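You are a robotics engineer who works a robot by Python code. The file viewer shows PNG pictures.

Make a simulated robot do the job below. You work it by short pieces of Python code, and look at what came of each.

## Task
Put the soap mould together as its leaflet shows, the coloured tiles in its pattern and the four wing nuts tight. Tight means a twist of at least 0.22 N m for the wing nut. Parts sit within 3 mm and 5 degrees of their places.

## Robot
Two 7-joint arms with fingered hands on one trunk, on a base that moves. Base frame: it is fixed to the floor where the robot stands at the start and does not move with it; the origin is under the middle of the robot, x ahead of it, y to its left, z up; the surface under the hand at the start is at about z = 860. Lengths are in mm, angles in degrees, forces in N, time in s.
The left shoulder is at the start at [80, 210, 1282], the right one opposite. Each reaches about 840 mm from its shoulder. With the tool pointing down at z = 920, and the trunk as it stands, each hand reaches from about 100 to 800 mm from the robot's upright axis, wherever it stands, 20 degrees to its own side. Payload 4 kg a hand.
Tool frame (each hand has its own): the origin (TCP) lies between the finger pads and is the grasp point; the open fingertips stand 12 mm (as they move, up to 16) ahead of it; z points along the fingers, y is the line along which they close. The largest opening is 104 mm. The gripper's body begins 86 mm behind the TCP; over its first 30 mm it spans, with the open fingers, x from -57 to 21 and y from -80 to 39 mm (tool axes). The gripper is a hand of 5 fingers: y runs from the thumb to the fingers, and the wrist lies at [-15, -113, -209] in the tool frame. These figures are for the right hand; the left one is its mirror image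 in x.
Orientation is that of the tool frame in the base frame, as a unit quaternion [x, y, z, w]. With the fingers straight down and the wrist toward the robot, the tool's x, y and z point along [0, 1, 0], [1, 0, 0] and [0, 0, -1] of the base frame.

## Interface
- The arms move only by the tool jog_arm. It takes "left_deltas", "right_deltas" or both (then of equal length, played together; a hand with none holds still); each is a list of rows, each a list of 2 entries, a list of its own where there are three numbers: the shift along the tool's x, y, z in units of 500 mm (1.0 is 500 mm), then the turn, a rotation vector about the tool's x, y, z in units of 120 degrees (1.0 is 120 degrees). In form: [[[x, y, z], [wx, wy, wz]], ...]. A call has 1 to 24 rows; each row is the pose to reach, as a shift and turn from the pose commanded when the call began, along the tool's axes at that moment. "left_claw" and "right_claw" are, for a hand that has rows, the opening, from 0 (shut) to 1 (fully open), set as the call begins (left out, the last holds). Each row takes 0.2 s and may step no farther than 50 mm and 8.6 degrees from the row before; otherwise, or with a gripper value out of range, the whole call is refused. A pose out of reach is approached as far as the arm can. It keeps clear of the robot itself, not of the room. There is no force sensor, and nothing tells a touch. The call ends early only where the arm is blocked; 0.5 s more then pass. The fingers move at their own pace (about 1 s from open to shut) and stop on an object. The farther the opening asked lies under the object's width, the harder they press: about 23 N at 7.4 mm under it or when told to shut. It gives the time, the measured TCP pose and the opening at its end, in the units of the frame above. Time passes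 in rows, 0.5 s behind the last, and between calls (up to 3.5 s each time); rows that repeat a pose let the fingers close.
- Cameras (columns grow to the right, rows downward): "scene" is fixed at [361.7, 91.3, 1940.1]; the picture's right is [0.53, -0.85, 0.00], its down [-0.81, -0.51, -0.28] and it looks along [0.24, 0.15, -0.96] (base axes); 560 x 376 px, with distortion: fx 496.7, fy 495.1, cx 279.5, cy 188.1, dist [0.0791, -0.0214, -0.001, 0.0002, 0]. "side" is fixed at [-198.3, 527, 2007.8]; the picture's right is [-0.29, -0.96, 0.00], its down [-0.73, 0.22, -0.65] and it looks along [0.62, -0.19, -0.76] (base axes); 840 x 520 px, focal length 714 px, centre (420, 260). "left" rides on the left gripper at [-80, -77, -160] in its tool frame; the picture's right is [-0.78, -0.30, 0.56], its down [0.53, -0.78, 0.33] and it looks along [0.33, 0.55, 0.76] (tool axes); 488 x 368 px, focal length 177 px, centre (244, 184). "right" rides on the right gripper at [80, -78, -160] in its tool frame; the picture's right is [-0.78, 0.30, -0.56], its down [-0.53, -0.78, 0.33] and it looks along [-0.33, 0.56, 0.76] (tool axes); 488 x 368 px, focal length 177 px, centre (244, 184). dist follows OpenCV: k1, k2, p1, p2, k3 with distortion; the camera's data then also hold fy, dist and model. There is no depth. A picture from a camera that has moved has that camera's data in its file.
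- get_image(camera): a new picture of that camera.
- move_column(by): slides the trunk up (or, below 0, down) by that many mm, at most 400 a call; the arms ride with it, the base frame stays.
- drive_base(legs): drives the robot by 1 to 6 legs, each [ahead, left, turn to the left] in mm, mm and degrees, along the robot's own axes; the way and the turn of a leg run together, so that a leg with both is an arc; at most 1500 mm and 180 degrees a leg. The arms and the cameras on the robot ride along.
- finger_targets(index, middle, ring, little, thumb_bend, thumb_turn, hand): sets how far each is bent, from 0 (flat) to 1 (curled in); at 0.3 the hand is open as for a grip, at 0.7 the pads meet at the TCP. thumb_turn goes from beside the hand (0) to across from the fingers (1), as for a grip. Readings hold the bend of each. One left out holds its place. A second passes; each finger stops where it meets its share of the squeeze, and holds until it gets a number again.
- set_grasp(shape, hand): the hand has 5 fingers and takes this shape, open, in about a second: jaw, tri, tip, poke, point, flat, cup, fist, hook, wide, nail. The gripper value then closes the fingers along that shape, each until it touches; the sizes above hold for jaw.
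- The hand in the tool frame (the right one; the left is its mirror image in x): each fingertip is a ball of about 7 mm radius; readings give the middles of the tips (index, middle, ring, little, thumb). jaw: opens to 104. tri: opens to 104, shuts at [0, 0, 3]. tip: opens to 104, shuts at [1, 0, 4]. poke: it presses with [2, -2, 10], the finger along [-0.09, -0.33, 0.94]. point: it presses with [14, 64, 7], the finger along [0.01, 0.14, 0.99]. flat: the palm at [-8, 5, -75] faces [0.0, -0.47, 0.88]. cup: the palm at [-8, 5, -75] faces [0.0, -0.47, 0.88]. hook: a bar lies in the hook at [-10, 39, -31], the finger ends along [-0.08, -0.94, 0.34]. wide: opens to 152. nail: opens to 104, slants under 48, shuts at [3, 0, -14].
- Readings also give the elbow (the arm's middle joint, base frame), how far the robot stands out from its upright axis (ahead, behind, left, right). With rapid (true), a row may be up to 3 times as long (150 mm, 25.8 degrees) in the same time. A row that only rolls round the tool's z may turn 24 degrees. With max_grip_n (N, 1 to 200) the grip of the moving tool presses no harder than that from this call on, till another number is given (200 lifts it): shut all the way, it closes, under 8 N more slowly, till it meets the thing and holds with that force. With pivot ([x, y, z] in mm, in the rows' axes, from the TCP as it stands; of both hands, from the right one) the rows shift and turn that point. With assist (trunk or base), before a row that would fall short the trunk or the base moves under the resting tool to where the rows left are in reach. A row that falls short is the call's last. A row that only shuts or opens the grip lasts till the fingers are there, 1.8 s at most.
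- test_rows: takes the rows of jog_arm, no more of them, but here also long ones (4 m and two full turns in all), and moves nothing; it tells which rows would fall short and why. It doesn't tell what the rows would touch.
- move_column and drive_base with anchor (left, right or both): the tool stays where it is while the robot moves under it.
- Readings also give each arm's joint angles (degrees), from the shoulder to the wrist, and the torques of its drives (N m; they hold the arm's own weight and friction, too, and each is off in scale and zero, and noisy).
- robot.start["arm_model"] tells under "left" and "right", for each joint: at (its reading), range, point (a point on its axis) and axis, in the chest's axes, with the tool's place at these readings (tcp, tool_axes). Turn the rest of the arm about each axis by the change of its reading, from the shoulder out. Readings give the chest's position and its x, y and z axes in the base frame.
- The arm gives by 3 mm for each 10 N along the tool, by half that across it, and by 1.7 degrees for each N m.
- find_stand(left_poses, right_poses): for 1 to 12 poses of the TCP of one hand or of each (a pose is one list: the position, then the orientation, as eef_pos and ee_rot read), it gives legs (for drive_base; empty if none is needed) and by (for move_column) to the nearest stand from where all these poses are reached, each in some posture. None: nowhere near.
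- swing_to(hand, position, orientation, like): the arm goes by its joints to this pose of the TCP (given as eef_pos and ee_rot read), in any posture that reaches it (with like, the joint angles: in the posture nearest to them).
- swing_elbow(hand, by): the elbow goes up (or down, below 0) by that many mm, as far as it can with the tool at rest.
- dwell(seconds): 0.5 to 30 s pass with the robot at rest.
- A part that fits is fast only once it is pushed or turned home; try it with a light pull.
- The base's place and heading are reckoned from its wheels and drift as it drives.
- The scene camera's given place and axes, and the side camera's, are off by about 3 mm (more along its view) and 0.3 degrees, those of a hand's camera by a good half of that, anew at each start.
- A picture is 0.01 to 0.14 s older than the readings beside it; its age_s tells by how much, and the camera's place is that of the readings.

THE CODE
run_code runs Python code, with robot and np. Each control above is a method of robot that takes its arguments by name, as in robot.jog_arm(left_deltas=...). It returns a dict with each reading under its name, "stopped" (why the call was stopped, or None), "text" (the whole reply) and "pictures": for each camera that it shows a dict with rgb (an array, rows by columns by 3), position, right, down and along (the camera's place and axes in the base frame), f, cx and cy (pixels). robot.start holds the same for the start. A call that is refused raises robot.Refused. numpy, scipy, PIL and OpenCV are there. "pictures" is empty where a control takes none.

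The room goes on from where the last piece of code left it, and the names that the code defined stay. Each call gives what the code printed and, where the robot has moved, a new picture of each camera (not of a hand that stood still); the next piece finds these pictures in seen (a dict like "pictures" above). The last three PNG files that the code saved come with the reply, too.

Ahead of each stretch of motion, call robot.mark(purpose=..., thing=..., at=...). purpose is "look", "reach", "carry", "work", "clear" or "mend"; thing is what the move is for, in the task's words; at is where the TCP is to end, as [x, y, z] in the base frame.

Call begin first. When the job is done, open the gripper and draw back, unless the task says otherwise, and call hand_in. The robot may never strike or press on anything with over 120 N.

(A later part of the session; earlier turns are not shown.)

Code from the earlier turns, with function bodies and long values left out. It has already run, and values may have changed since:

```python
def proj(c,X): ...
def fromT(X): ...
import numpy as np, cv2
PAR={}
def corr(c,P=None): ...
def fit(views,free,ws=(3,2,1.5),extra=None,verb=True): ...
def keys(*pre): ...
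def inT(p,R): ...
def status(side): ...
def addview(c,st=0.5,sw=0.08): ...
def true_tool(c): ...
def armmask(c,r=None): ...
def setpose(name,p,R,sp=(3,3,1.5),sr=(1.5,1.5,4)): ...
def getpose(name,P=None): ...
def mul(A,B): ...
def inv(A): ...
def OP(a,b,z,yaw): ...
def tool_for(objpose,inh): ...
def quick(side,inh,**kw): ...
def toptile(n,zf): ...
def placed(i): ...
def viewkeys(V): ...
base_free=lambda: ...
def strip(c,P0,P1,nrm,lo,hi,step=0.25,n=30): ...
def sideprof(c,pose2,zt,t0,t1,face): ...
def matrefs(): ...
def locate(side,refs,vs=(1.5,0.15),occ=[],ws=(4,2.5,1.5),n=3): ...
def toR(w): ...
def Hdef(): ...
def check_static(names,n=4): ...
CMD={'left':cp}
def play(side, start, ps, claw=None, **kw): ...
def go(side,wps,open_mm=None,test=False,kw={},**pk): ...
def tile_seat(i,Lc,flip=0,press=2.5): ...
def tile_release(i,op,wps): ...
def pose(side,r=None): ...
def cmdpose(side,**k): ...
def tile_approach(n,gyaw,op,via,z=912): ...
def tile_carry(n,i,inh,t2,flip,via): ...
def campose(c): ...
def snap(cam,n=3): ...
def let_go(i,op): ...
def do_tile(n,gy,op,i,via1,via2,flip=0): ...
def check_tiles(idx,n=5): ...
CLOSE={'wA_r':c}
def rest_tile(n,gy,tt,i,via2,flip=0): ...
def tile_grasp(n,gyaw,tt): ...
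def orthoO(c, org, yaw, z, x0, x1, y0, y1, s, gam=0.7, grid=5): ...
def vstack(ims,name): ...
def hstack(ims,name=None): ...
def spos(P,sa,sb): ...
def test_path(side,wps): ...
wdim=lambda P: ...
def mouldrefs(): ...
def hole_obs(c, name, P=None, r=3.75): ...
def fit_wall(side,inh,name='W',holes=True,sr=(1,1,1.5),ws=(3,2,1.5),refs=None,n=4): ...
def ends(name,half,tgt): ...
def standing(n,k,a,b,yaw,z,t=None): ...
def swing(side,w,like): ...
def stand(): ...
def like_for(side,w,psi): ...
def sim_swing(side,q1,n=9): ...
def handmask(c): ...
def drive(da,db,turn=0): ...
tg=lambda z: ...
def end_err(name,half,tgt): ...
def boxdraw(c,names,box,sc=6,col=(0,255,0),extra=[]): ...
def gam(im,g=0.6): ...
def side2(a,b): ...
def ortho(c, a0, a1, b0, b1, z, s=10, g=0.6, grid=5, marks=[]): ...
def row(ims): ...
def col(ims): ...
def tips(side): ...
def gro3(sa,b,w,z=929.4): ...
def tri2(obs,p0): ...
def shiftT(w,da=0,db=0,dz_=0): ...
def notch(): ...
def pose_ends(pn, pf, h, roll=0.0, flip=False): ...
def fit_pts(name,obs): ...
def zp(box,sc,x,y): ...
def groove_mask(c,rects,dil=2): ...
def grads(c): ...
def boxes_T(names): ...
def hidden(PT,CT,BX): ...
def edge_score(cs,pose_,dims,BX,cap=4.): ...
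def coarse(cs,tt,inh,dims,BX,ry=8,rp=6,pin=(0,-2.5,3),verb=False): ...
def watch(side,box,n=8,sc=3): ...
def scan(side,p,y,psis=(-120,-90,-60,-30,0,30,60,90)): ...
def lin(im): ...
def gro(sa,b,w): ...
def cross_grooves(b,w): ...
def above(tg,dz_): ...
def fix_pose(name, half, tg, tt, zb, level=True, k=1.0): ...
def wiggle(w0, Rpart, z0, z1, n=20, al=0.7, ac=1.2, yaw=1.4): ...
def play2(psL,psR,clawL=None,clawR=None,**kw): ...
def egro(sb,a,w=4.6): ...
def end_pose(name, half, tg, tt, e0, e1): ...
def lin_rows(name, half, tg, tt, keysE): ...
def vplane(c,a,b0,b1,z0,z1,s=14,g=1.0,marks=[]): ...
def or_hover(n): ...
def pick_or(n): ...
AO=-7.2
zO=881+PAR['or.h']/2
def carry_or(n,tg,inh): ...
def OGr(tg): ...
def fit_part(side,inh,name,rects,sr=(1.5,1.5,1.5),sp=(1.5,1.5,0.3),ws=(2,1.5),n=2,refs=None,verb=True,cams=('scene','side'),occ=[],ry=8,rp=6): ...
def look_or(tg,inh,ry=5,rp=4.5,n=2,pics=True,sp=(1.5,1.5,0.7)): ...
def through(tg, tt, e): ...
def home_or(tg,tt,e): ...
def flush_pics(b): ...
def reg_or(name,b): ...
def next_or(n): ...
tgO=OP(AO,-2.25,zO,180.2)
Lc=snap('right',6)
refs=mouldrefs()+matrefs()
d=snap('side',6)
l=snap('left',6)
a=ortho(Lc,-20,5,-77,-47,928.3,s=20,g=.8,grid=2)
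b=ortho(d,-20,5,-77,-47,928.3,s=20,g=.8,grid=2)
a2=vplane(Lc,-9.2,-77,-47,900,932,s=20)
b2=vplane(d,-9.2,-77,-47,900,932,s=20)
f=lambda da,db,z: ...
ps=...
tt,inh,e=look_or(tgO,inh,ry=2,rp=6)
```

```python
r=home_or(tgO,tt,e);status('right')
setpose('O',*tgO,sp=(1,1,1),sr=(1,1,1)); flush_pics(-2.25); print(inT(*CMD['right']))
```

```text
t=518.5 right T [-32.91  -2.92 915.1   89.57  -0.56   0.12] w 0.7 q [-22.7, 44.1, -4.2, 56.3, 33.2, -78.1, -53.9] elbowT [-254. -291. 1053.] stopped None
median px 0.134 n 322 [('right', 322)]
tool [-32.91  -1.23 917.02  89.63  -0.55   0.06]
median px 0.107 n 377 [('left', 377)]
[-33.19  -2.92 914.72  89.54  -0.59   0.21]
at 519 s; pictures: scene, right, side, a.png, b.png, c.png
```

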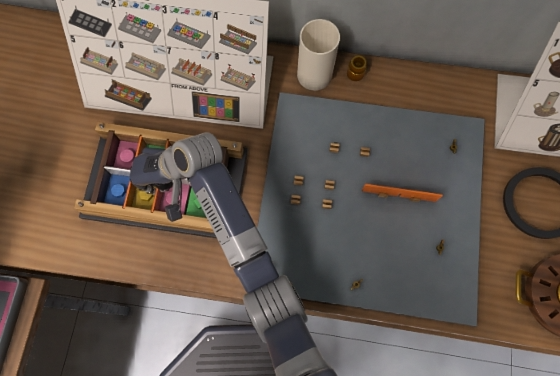

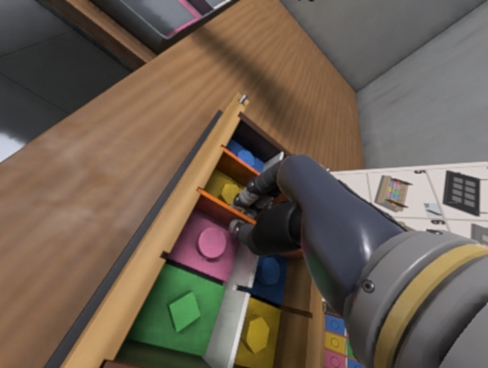

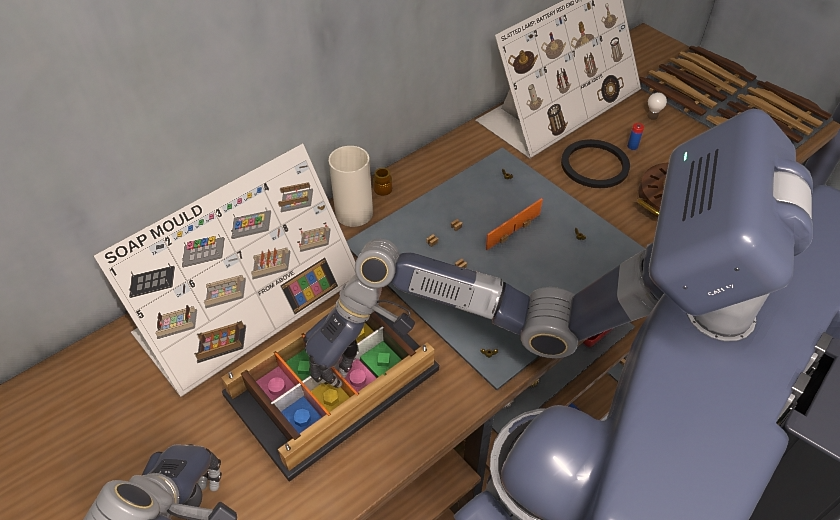

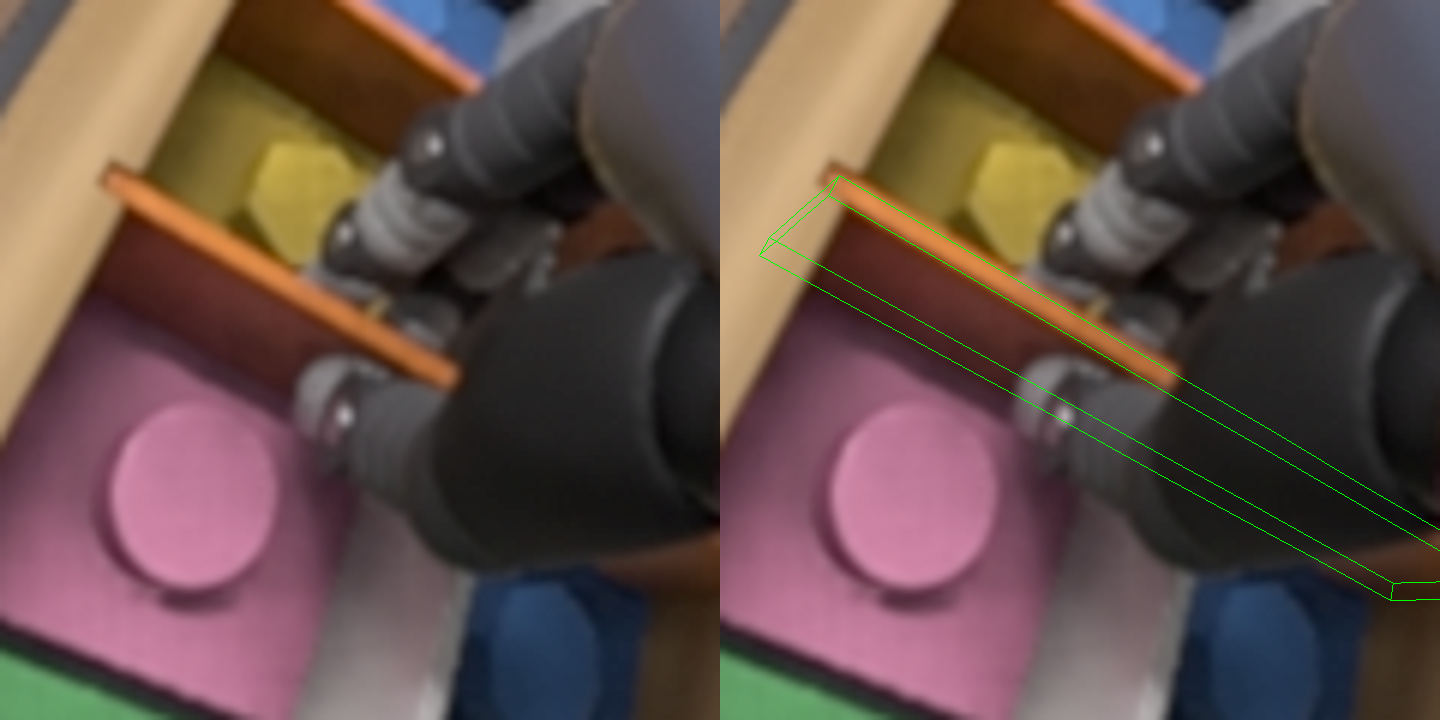

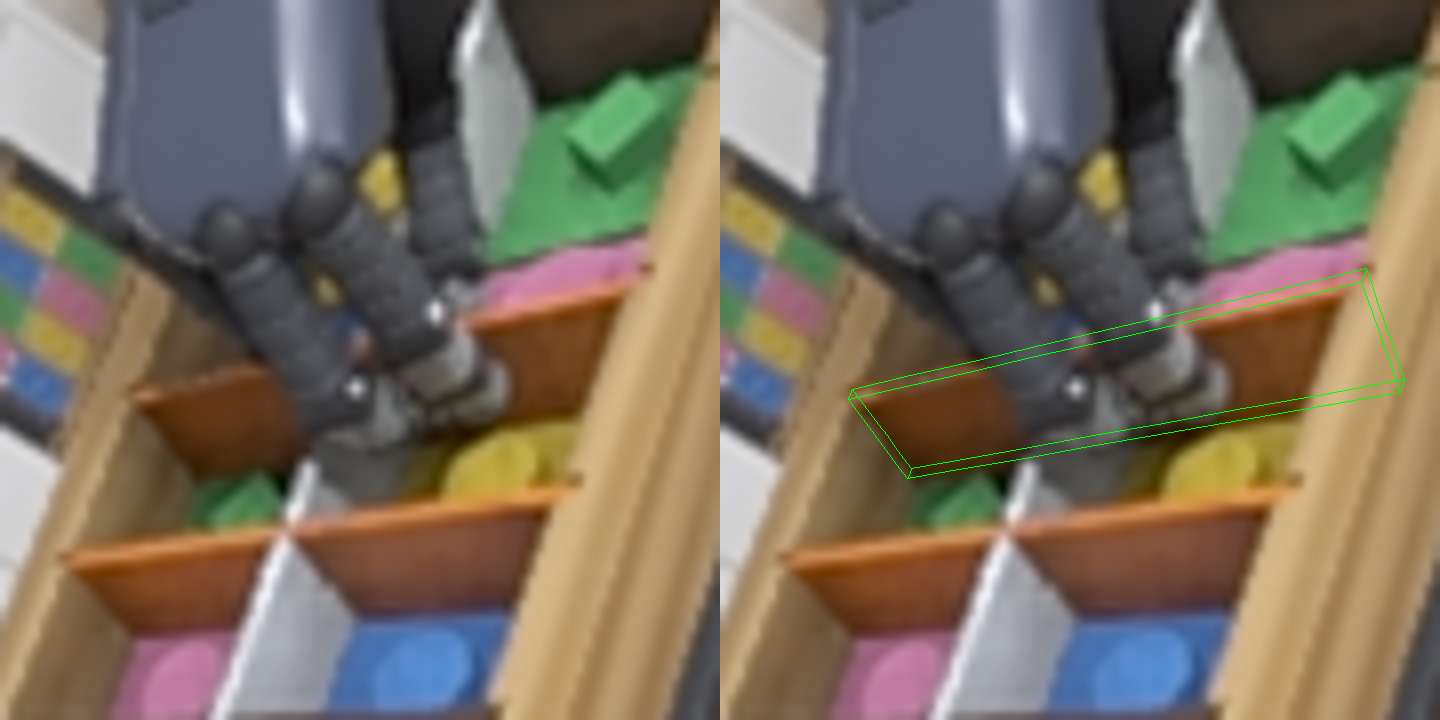

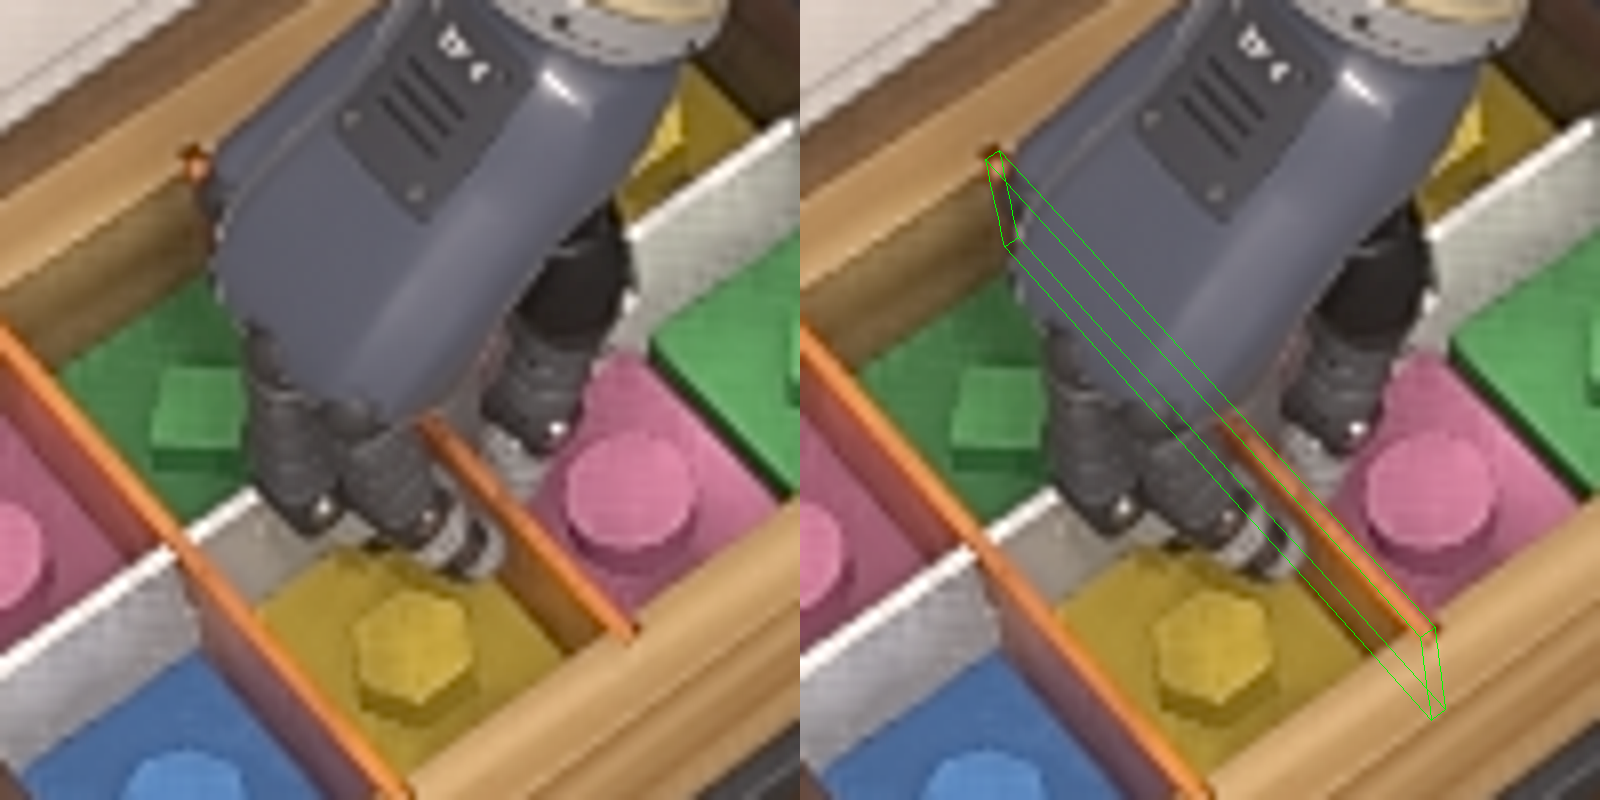

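```python
reg_or('O2',-2.25)
next_or('or3')
c,tt=locate('right',matrefs()+['ER','WF','WN','base']);print(inT(*tt),[round(PAR['or3.'+k],1) for k in('a','b','yaw')])
u=proj(corr(c,PAR),fromT(np.array([PAR['or3.a'],PAR['or3.b'],900.])))[0].astype(int)
a,b=boxdraw(c,['or3'],(u[0]-100,u[1]-100,u[0]+100,u[1]+100),4);side2(gam(a,.8),gam(b,.8)).save('a.png')
CLOSE['or3h']=c
```

```text
16 rows: every row is in reach
t=523.8 right T [  38.64 -495.17  938.1     0.17   -0.25   -0.03] w 13.8 q [13.8, 24.7, 19.6, 92.5, 6.5, -82.0, -23.5] elbowT [-306. -398.  999.] stopped None
[[8.9, 13.6, 3.9], [-9.2, 13.8, 3.5], [-24.9, -7.5, -55.1], [-34.9, -7.8, -62.1], [-0.9, -14.8, 2.6]]
median px 0.042 n 24 [('right', 24)]
true [  38.81 -494.07  939.93    0.04   -0.24    0.13] true-read [ 0.39  1.69 -0.33  0.03  0.03  0.06] sd [0.69 0.55 1.37]
[  38.81 -494.07  939.93    0.04   -0.24    0.13] [39.7, -519.6, 90.0]
at 524 s; pictures: scene, right, side, a.png
```

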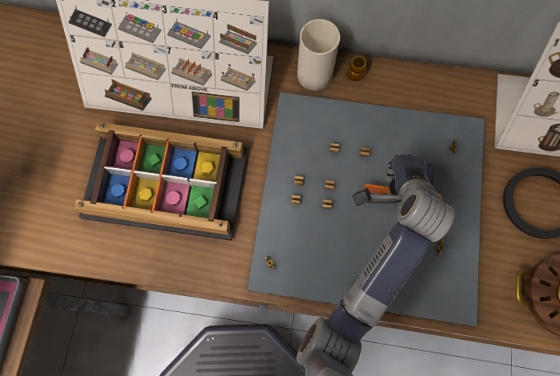

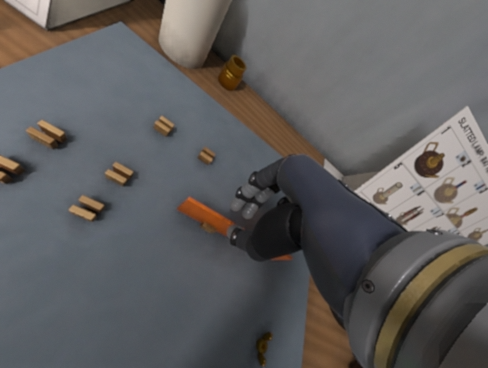

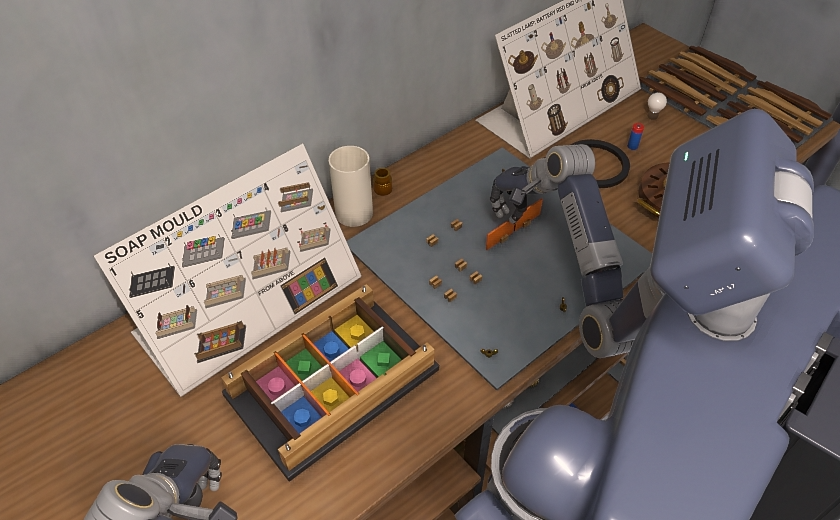

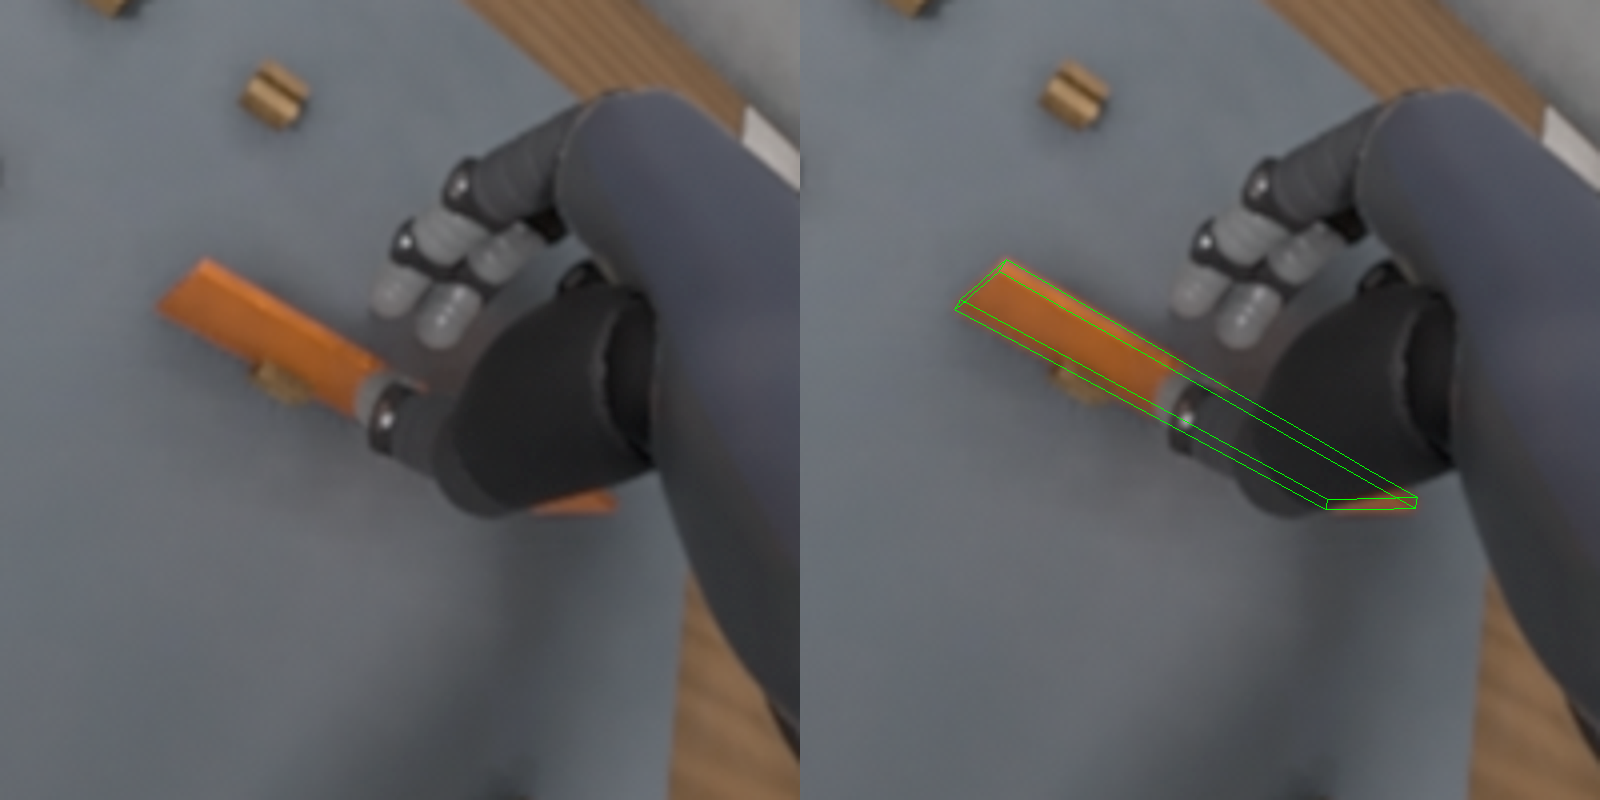

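```python
def keep(side,key,n=6,refs=None):
    c=snap(side,n);handmask(c);addview(c,1.5,0.15);refs=refs or matrefs()+['ER','WF','WN','base']
    try: fit([(c,refs,refs)],keys(c['vid']+'.'),ws=(4,2.5,1.5),verb=False)
    except Exception as ex: print('fit failed',ex)
    CLOSE[key]=c;return c
keep('right','or3h',8);CLOSE['sc_or3h']=snap('scene',8);CLOSE['sd_or3h']=snap('side',8)
inh=pick_or('or3')
keep('right','or3p',8)
```

```text
median px 0.049 n 23 [('right', 23)]
true [  38.81 -494.06  939.93    0.04   -0.24    0.13] true-read [ 0.38  1.7  -0.32  0.03  0.02  0.06] sd [0.69 0.55 1.37]
t=525.3 right T [  42.25 -495.65  904.1    -0.34    0.25    0.03] w 13.8 q [13.4, 21.5, 19.8, 89.1, 7.5, -75.0, -23.8] elbowT [-322. -398.  995.] stopped None
median px 0.034 n 31 [('right', 31)]
true [  41.61 -494.02  903.61   -0.26    0.32    0.04] true-read [ 0.39  0.6  -0.5   0.06 -0.    0.02] sd [0.58 0.47 0.93]
[ 1.87  0.59 -1.89 -0.23  0.32  0.04]
t=526.6 right T [  42.08 -495.8   904.2    -0.34    0.25    0.03] w 0.2 q [13.4, 21.5, 19.8, 89.1, 7.5, -75.0, -23.8] elbowT [-322. -398.  995.] stopped None
[[9.4, 6.3, 4.3], [-8.9, 5.9, 3.9], [-25.2, -7.0, -60.1], [-35.5, -7.8, -64.5], [-0.8, -9.3, 2.8]] [0.7, 0.7, 0.98, 0.99, 0.7, 1.0]
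[-25.6   -1.81  10.05]
at 527 s; pictures: scene, right, side
```

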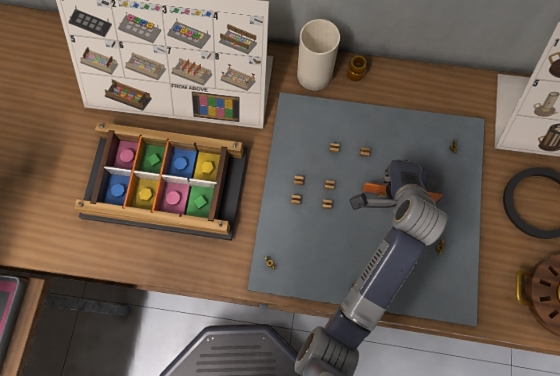

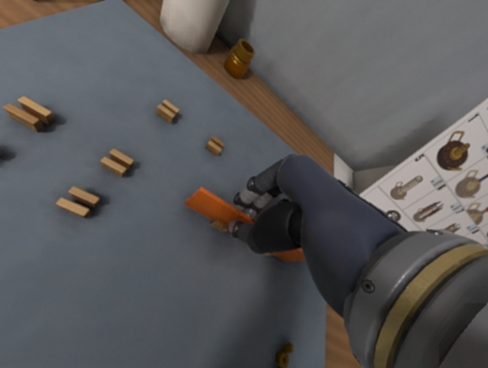

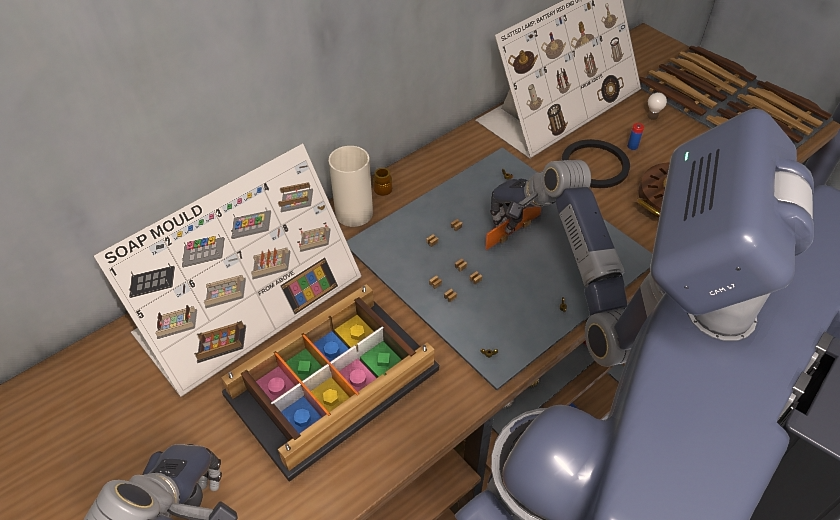

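```python
tgO=OP(AO,-62.3,zO,180.2)
inh=(np.array([inh[0][0],inh[0][1],11.5]),inh[1])
inh=carry_or('or3',tgO,inh)
tt,inh,e=look_or(tgO,inh,ry=8,rp=6)
```

```text
17 rows: every row is in reach
t=530.8 right T [-33.13 -58.87 974.    89.82  -0.02   0.47] w 0.2 q [-17.2, 41.9, -2.9, 71.5, 33.8, -91.9, -52.7] elbowT [-250. -315. 1044.] stopped None
[[8.2, 7.8, 3.8], [-8.9, 5.9, 3.9], [-25.5, -4.1, -66.1], [-37.3, -6.8, -69.7], [0.3, -8.3, 3.2]]
O.a=-8.76(-1.0,s0.12)  O.b=-60.93(-0.5,s0.12)  O.z=960.05(-1.5,s0.19)  O.ra=1.22(+1.1,s0.34)  O.rb=3.10(+3.2,s0.19)  O.yaw=178.37(-1.8,s0.09) [52, 21, 38, 90]
tool true [-33.41 -58.45 973.07  89.91   0.     0.41] cmd [-32.79 -60.35 973.38  89.97  -0.04   0.32]
[[ -2.67   4.43 941.09]
 [ -2.98  -0.69 932.19]] [-24.65  -2.54  13.  ]
at 531 s; pictures: scene, right, side, a.png, b.png, c.png
```

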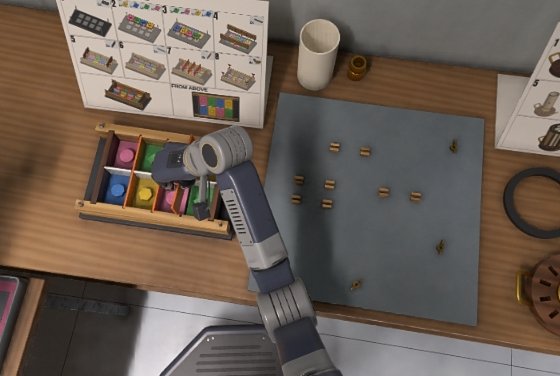

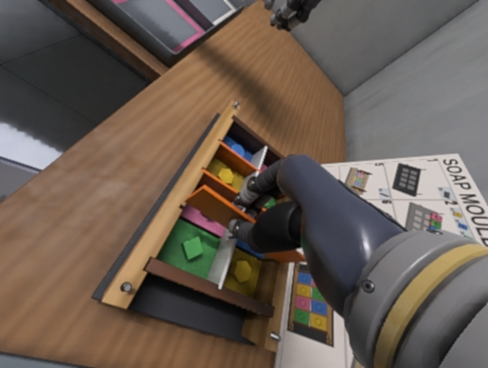

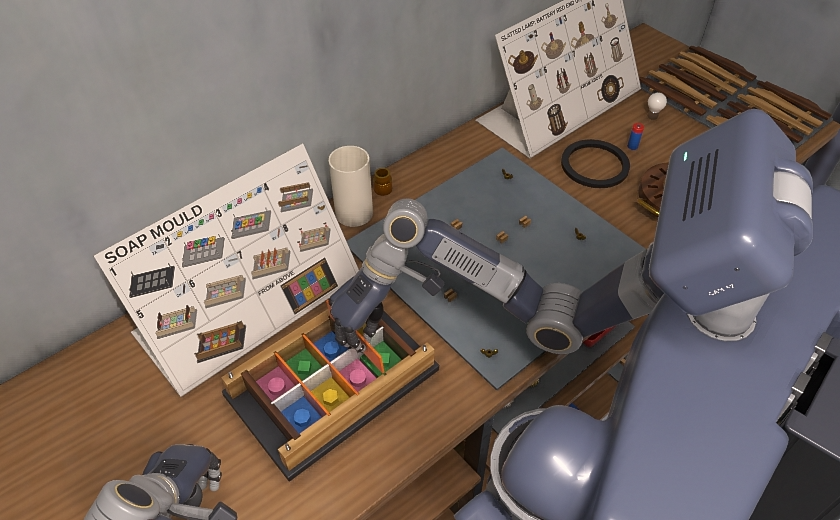

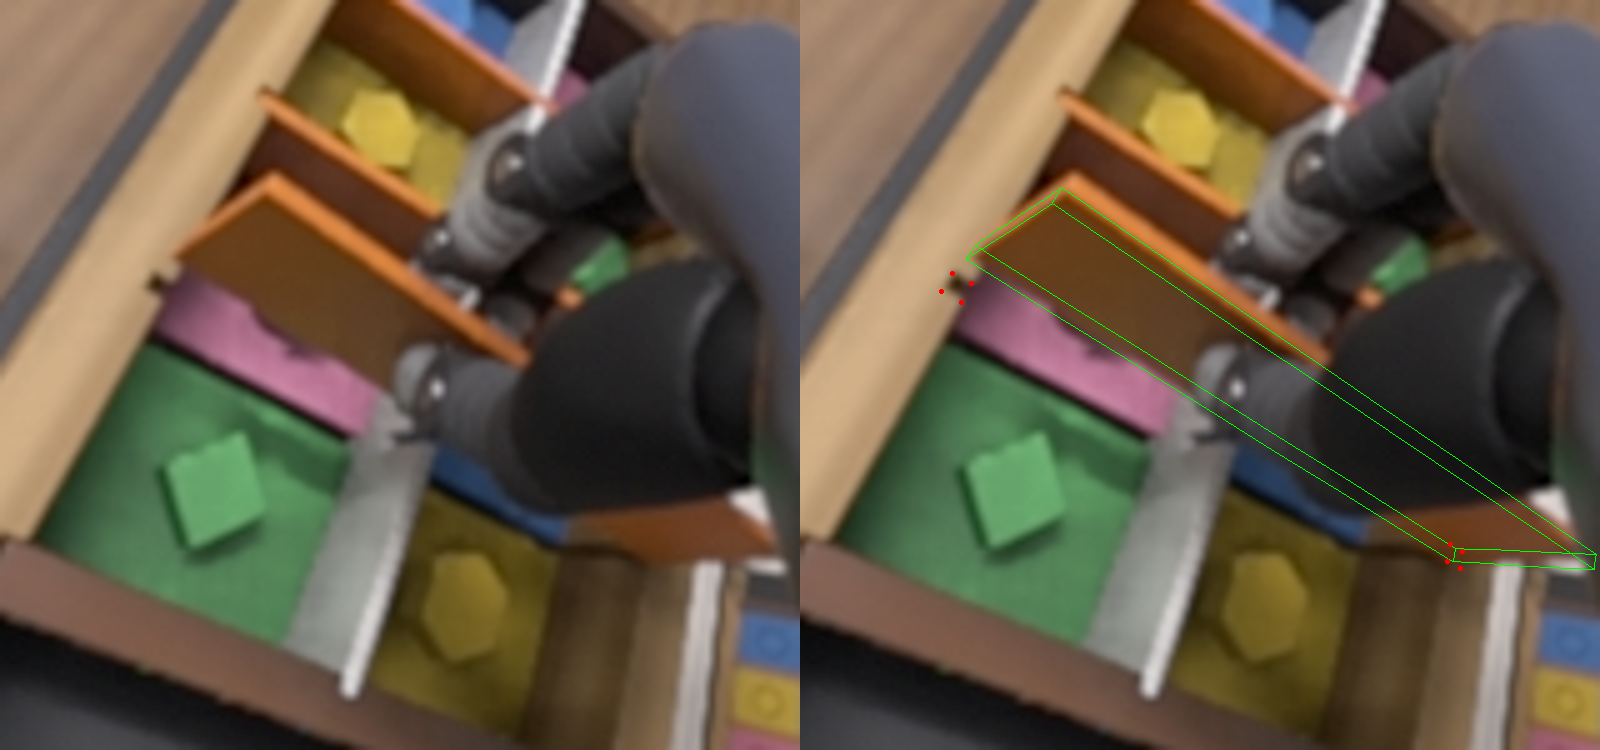

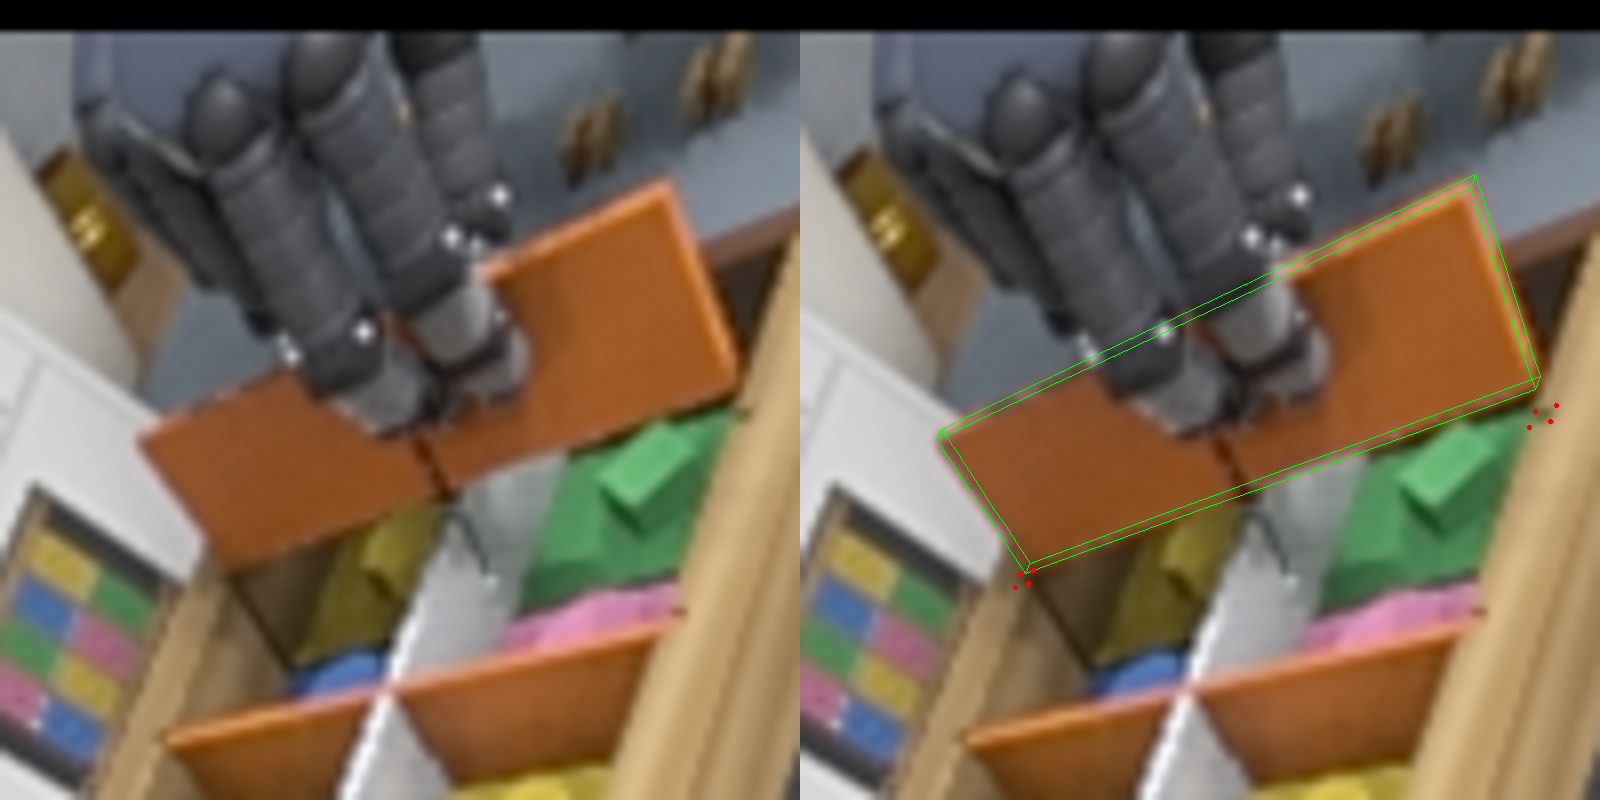

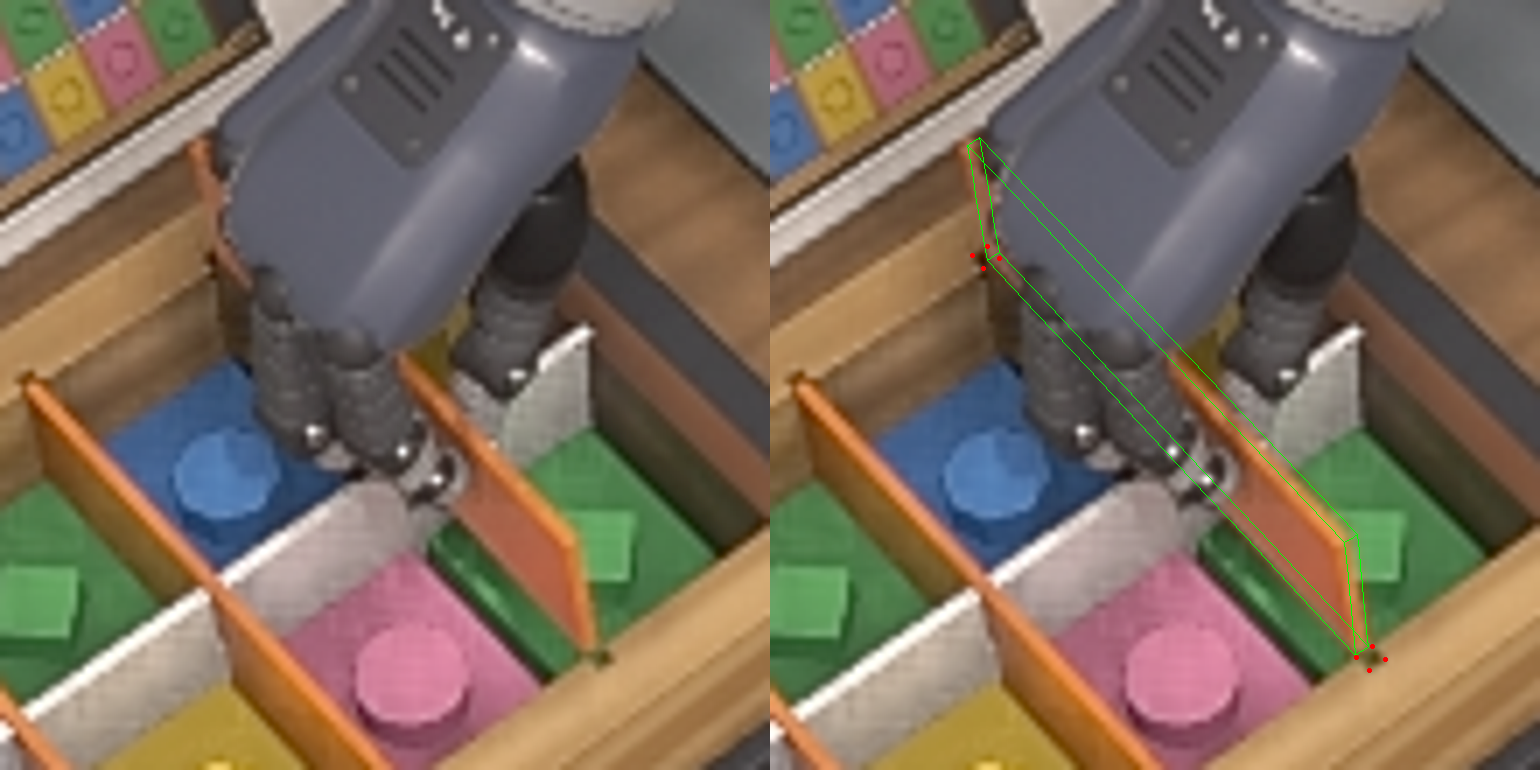

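```python
p,R=getpose('O');PAR['O.ra']=-2.5;PAR['O.b']+=1.3;PAR['O.a']+=0.7;PAR['O.z']+=0.7
inh=mul(inv(tt),getpose('O'))
tt,inh,e=look_or(tgO,inh,ry=0,n=4)
```

```text
O.a=-8.75(-0.7,s0.12)  O.b=-59.88(-0.2,s0.12)  O.z=960.92(+0.2,s0.20)  O.ra=-2.10(+0.4,s0.30)  O.rb=3.28(+0.2,s0.19)  O.yaw=178.44(+0.1,s0.09) [56, 19, 34, 86]
tool true [-33.61 -58.54 972.76  89.91   0.16   0.51] cmd [-32.79 -60.35 973.38  89.97  -0.04   0.32]
[[ -2.73   4.15 942.1 ]
 [ -3.05  -1.03 932.95]] [-24.83  -1.41  11.9 ]
at 531 s; pictures: a.png, b.png, c.png
```

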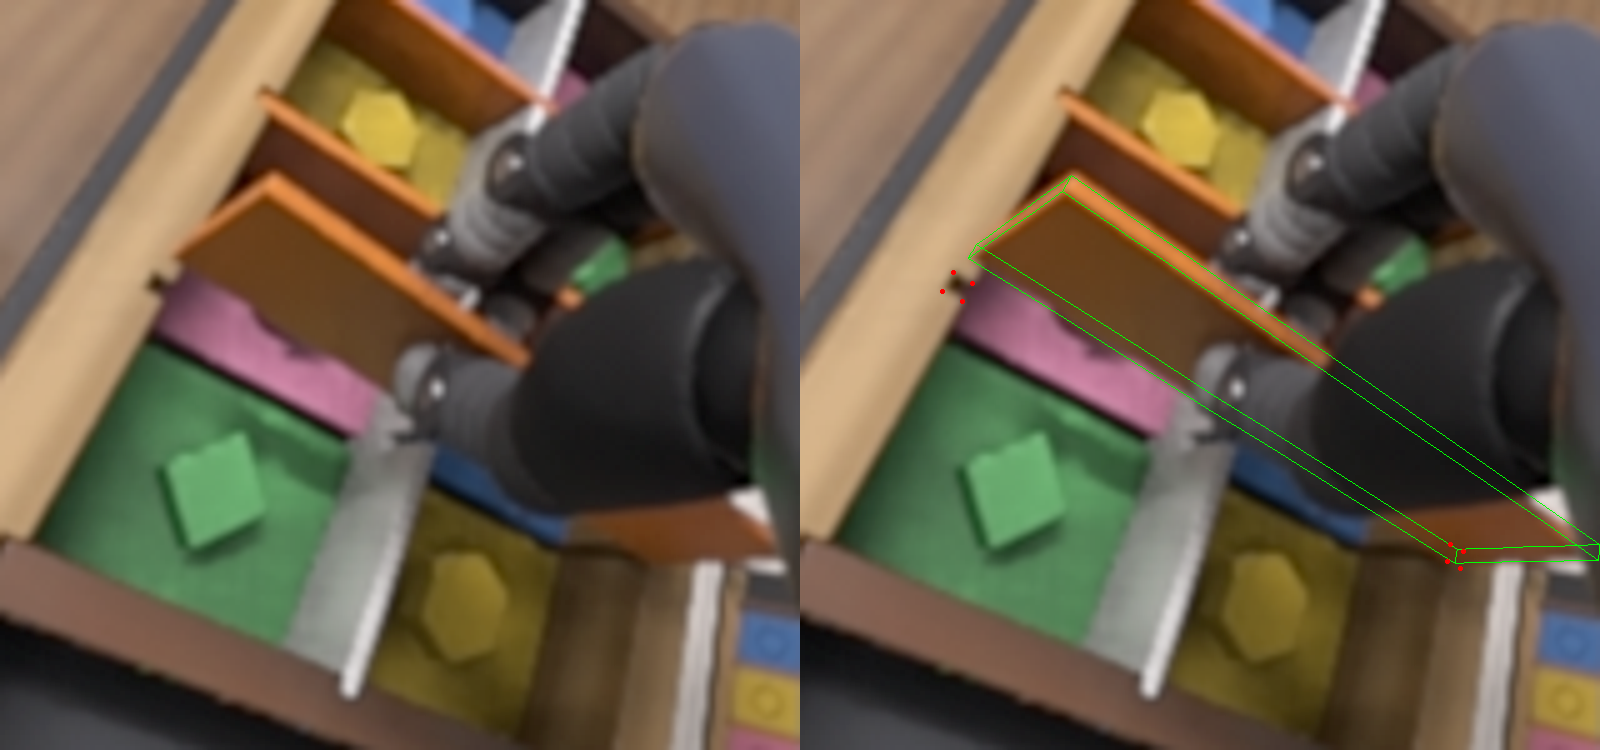

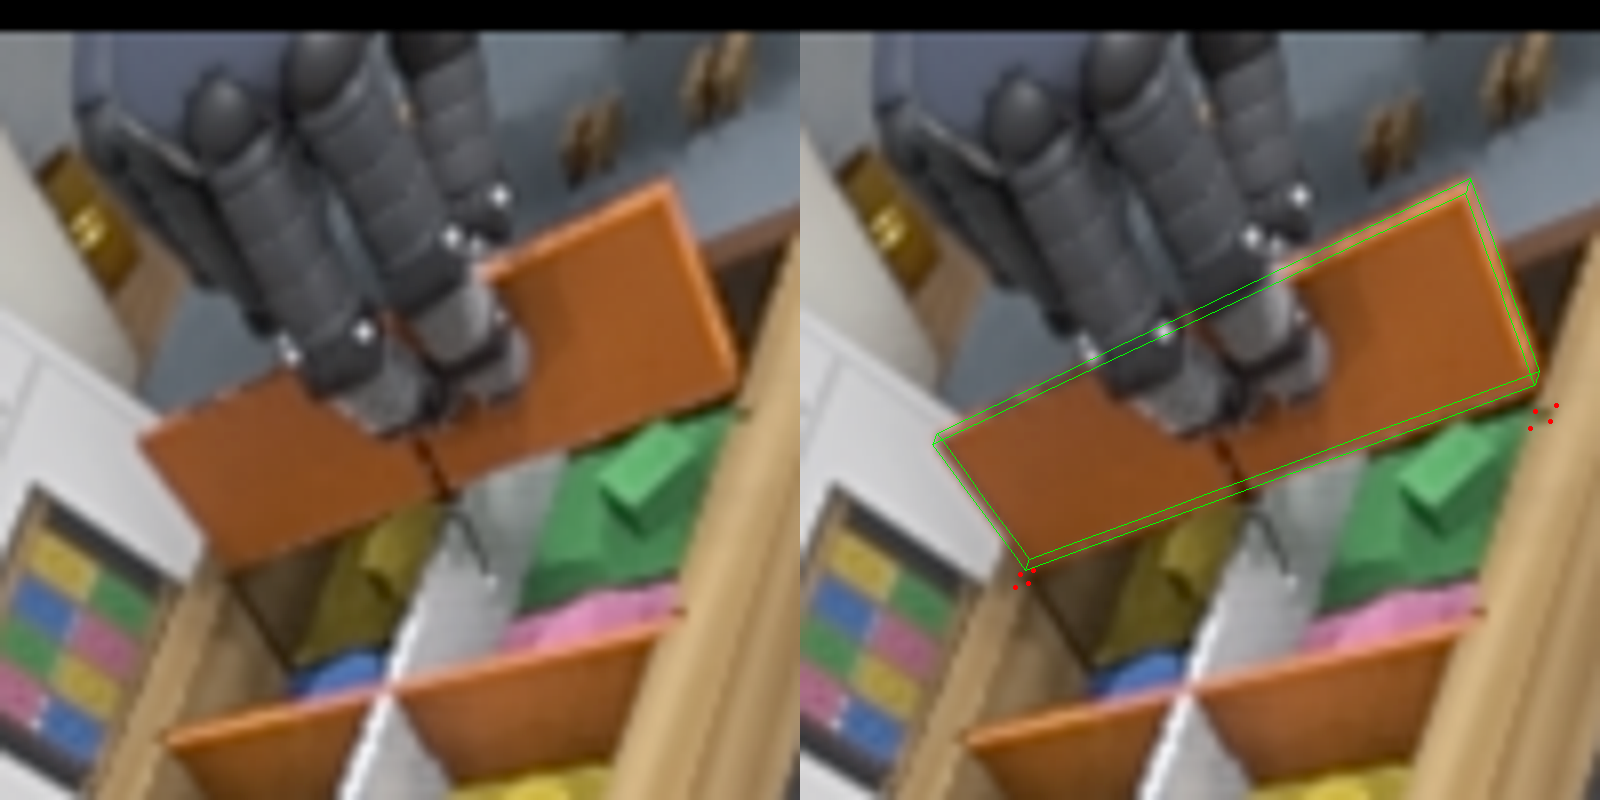

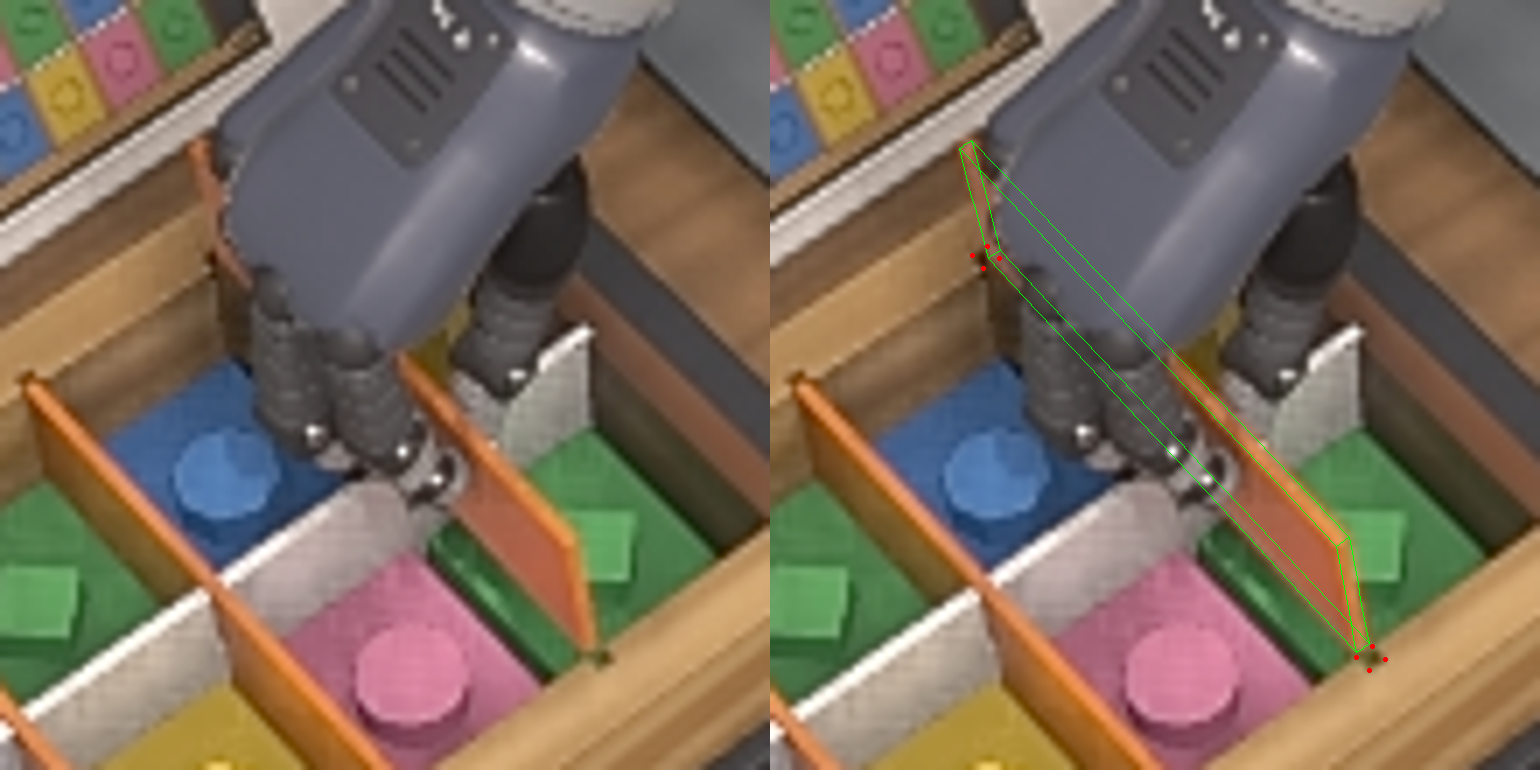

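```python
ps=lin_rows('O',81.4,tgO,tt,[(3,(-0.5,0.5,940),(-0.8,1.8,931.3)),(7,(-0.5,0,938),(-0.8,-0.5,926.3)),(2,(-0.3,0,937),(-0.6,0.2,924.5))]); r=play('right',tt,ps)
tt,inh,e=look_or(tgO,inh)
```

```text
O.a=-5.93(-0.9,s0.13)  O.b=-61.78(-0.5,s0.12)  O.z=956.59(+1.1,s0.20)  O.ra=-1.55(+0.7,s0.30)  O.rb=2.33(-1.9,s0.20)  O.yaw=-179.71(-0.3,s0.09) [51, 18, 35, 88]
tool true [-29.73 -61.12 967.85  92.09  -0.88   0.57] cmd [-29.68 -62.66 967.08  91.84  -1.23   0.45]
[[  0.38  -0.19 936.49]
 [  0.24  -0.04 929.86]] [-23.92  -1.64  10.89]
at 533 s; pictures: scene, right, side, a.png, b.png, c.png
```

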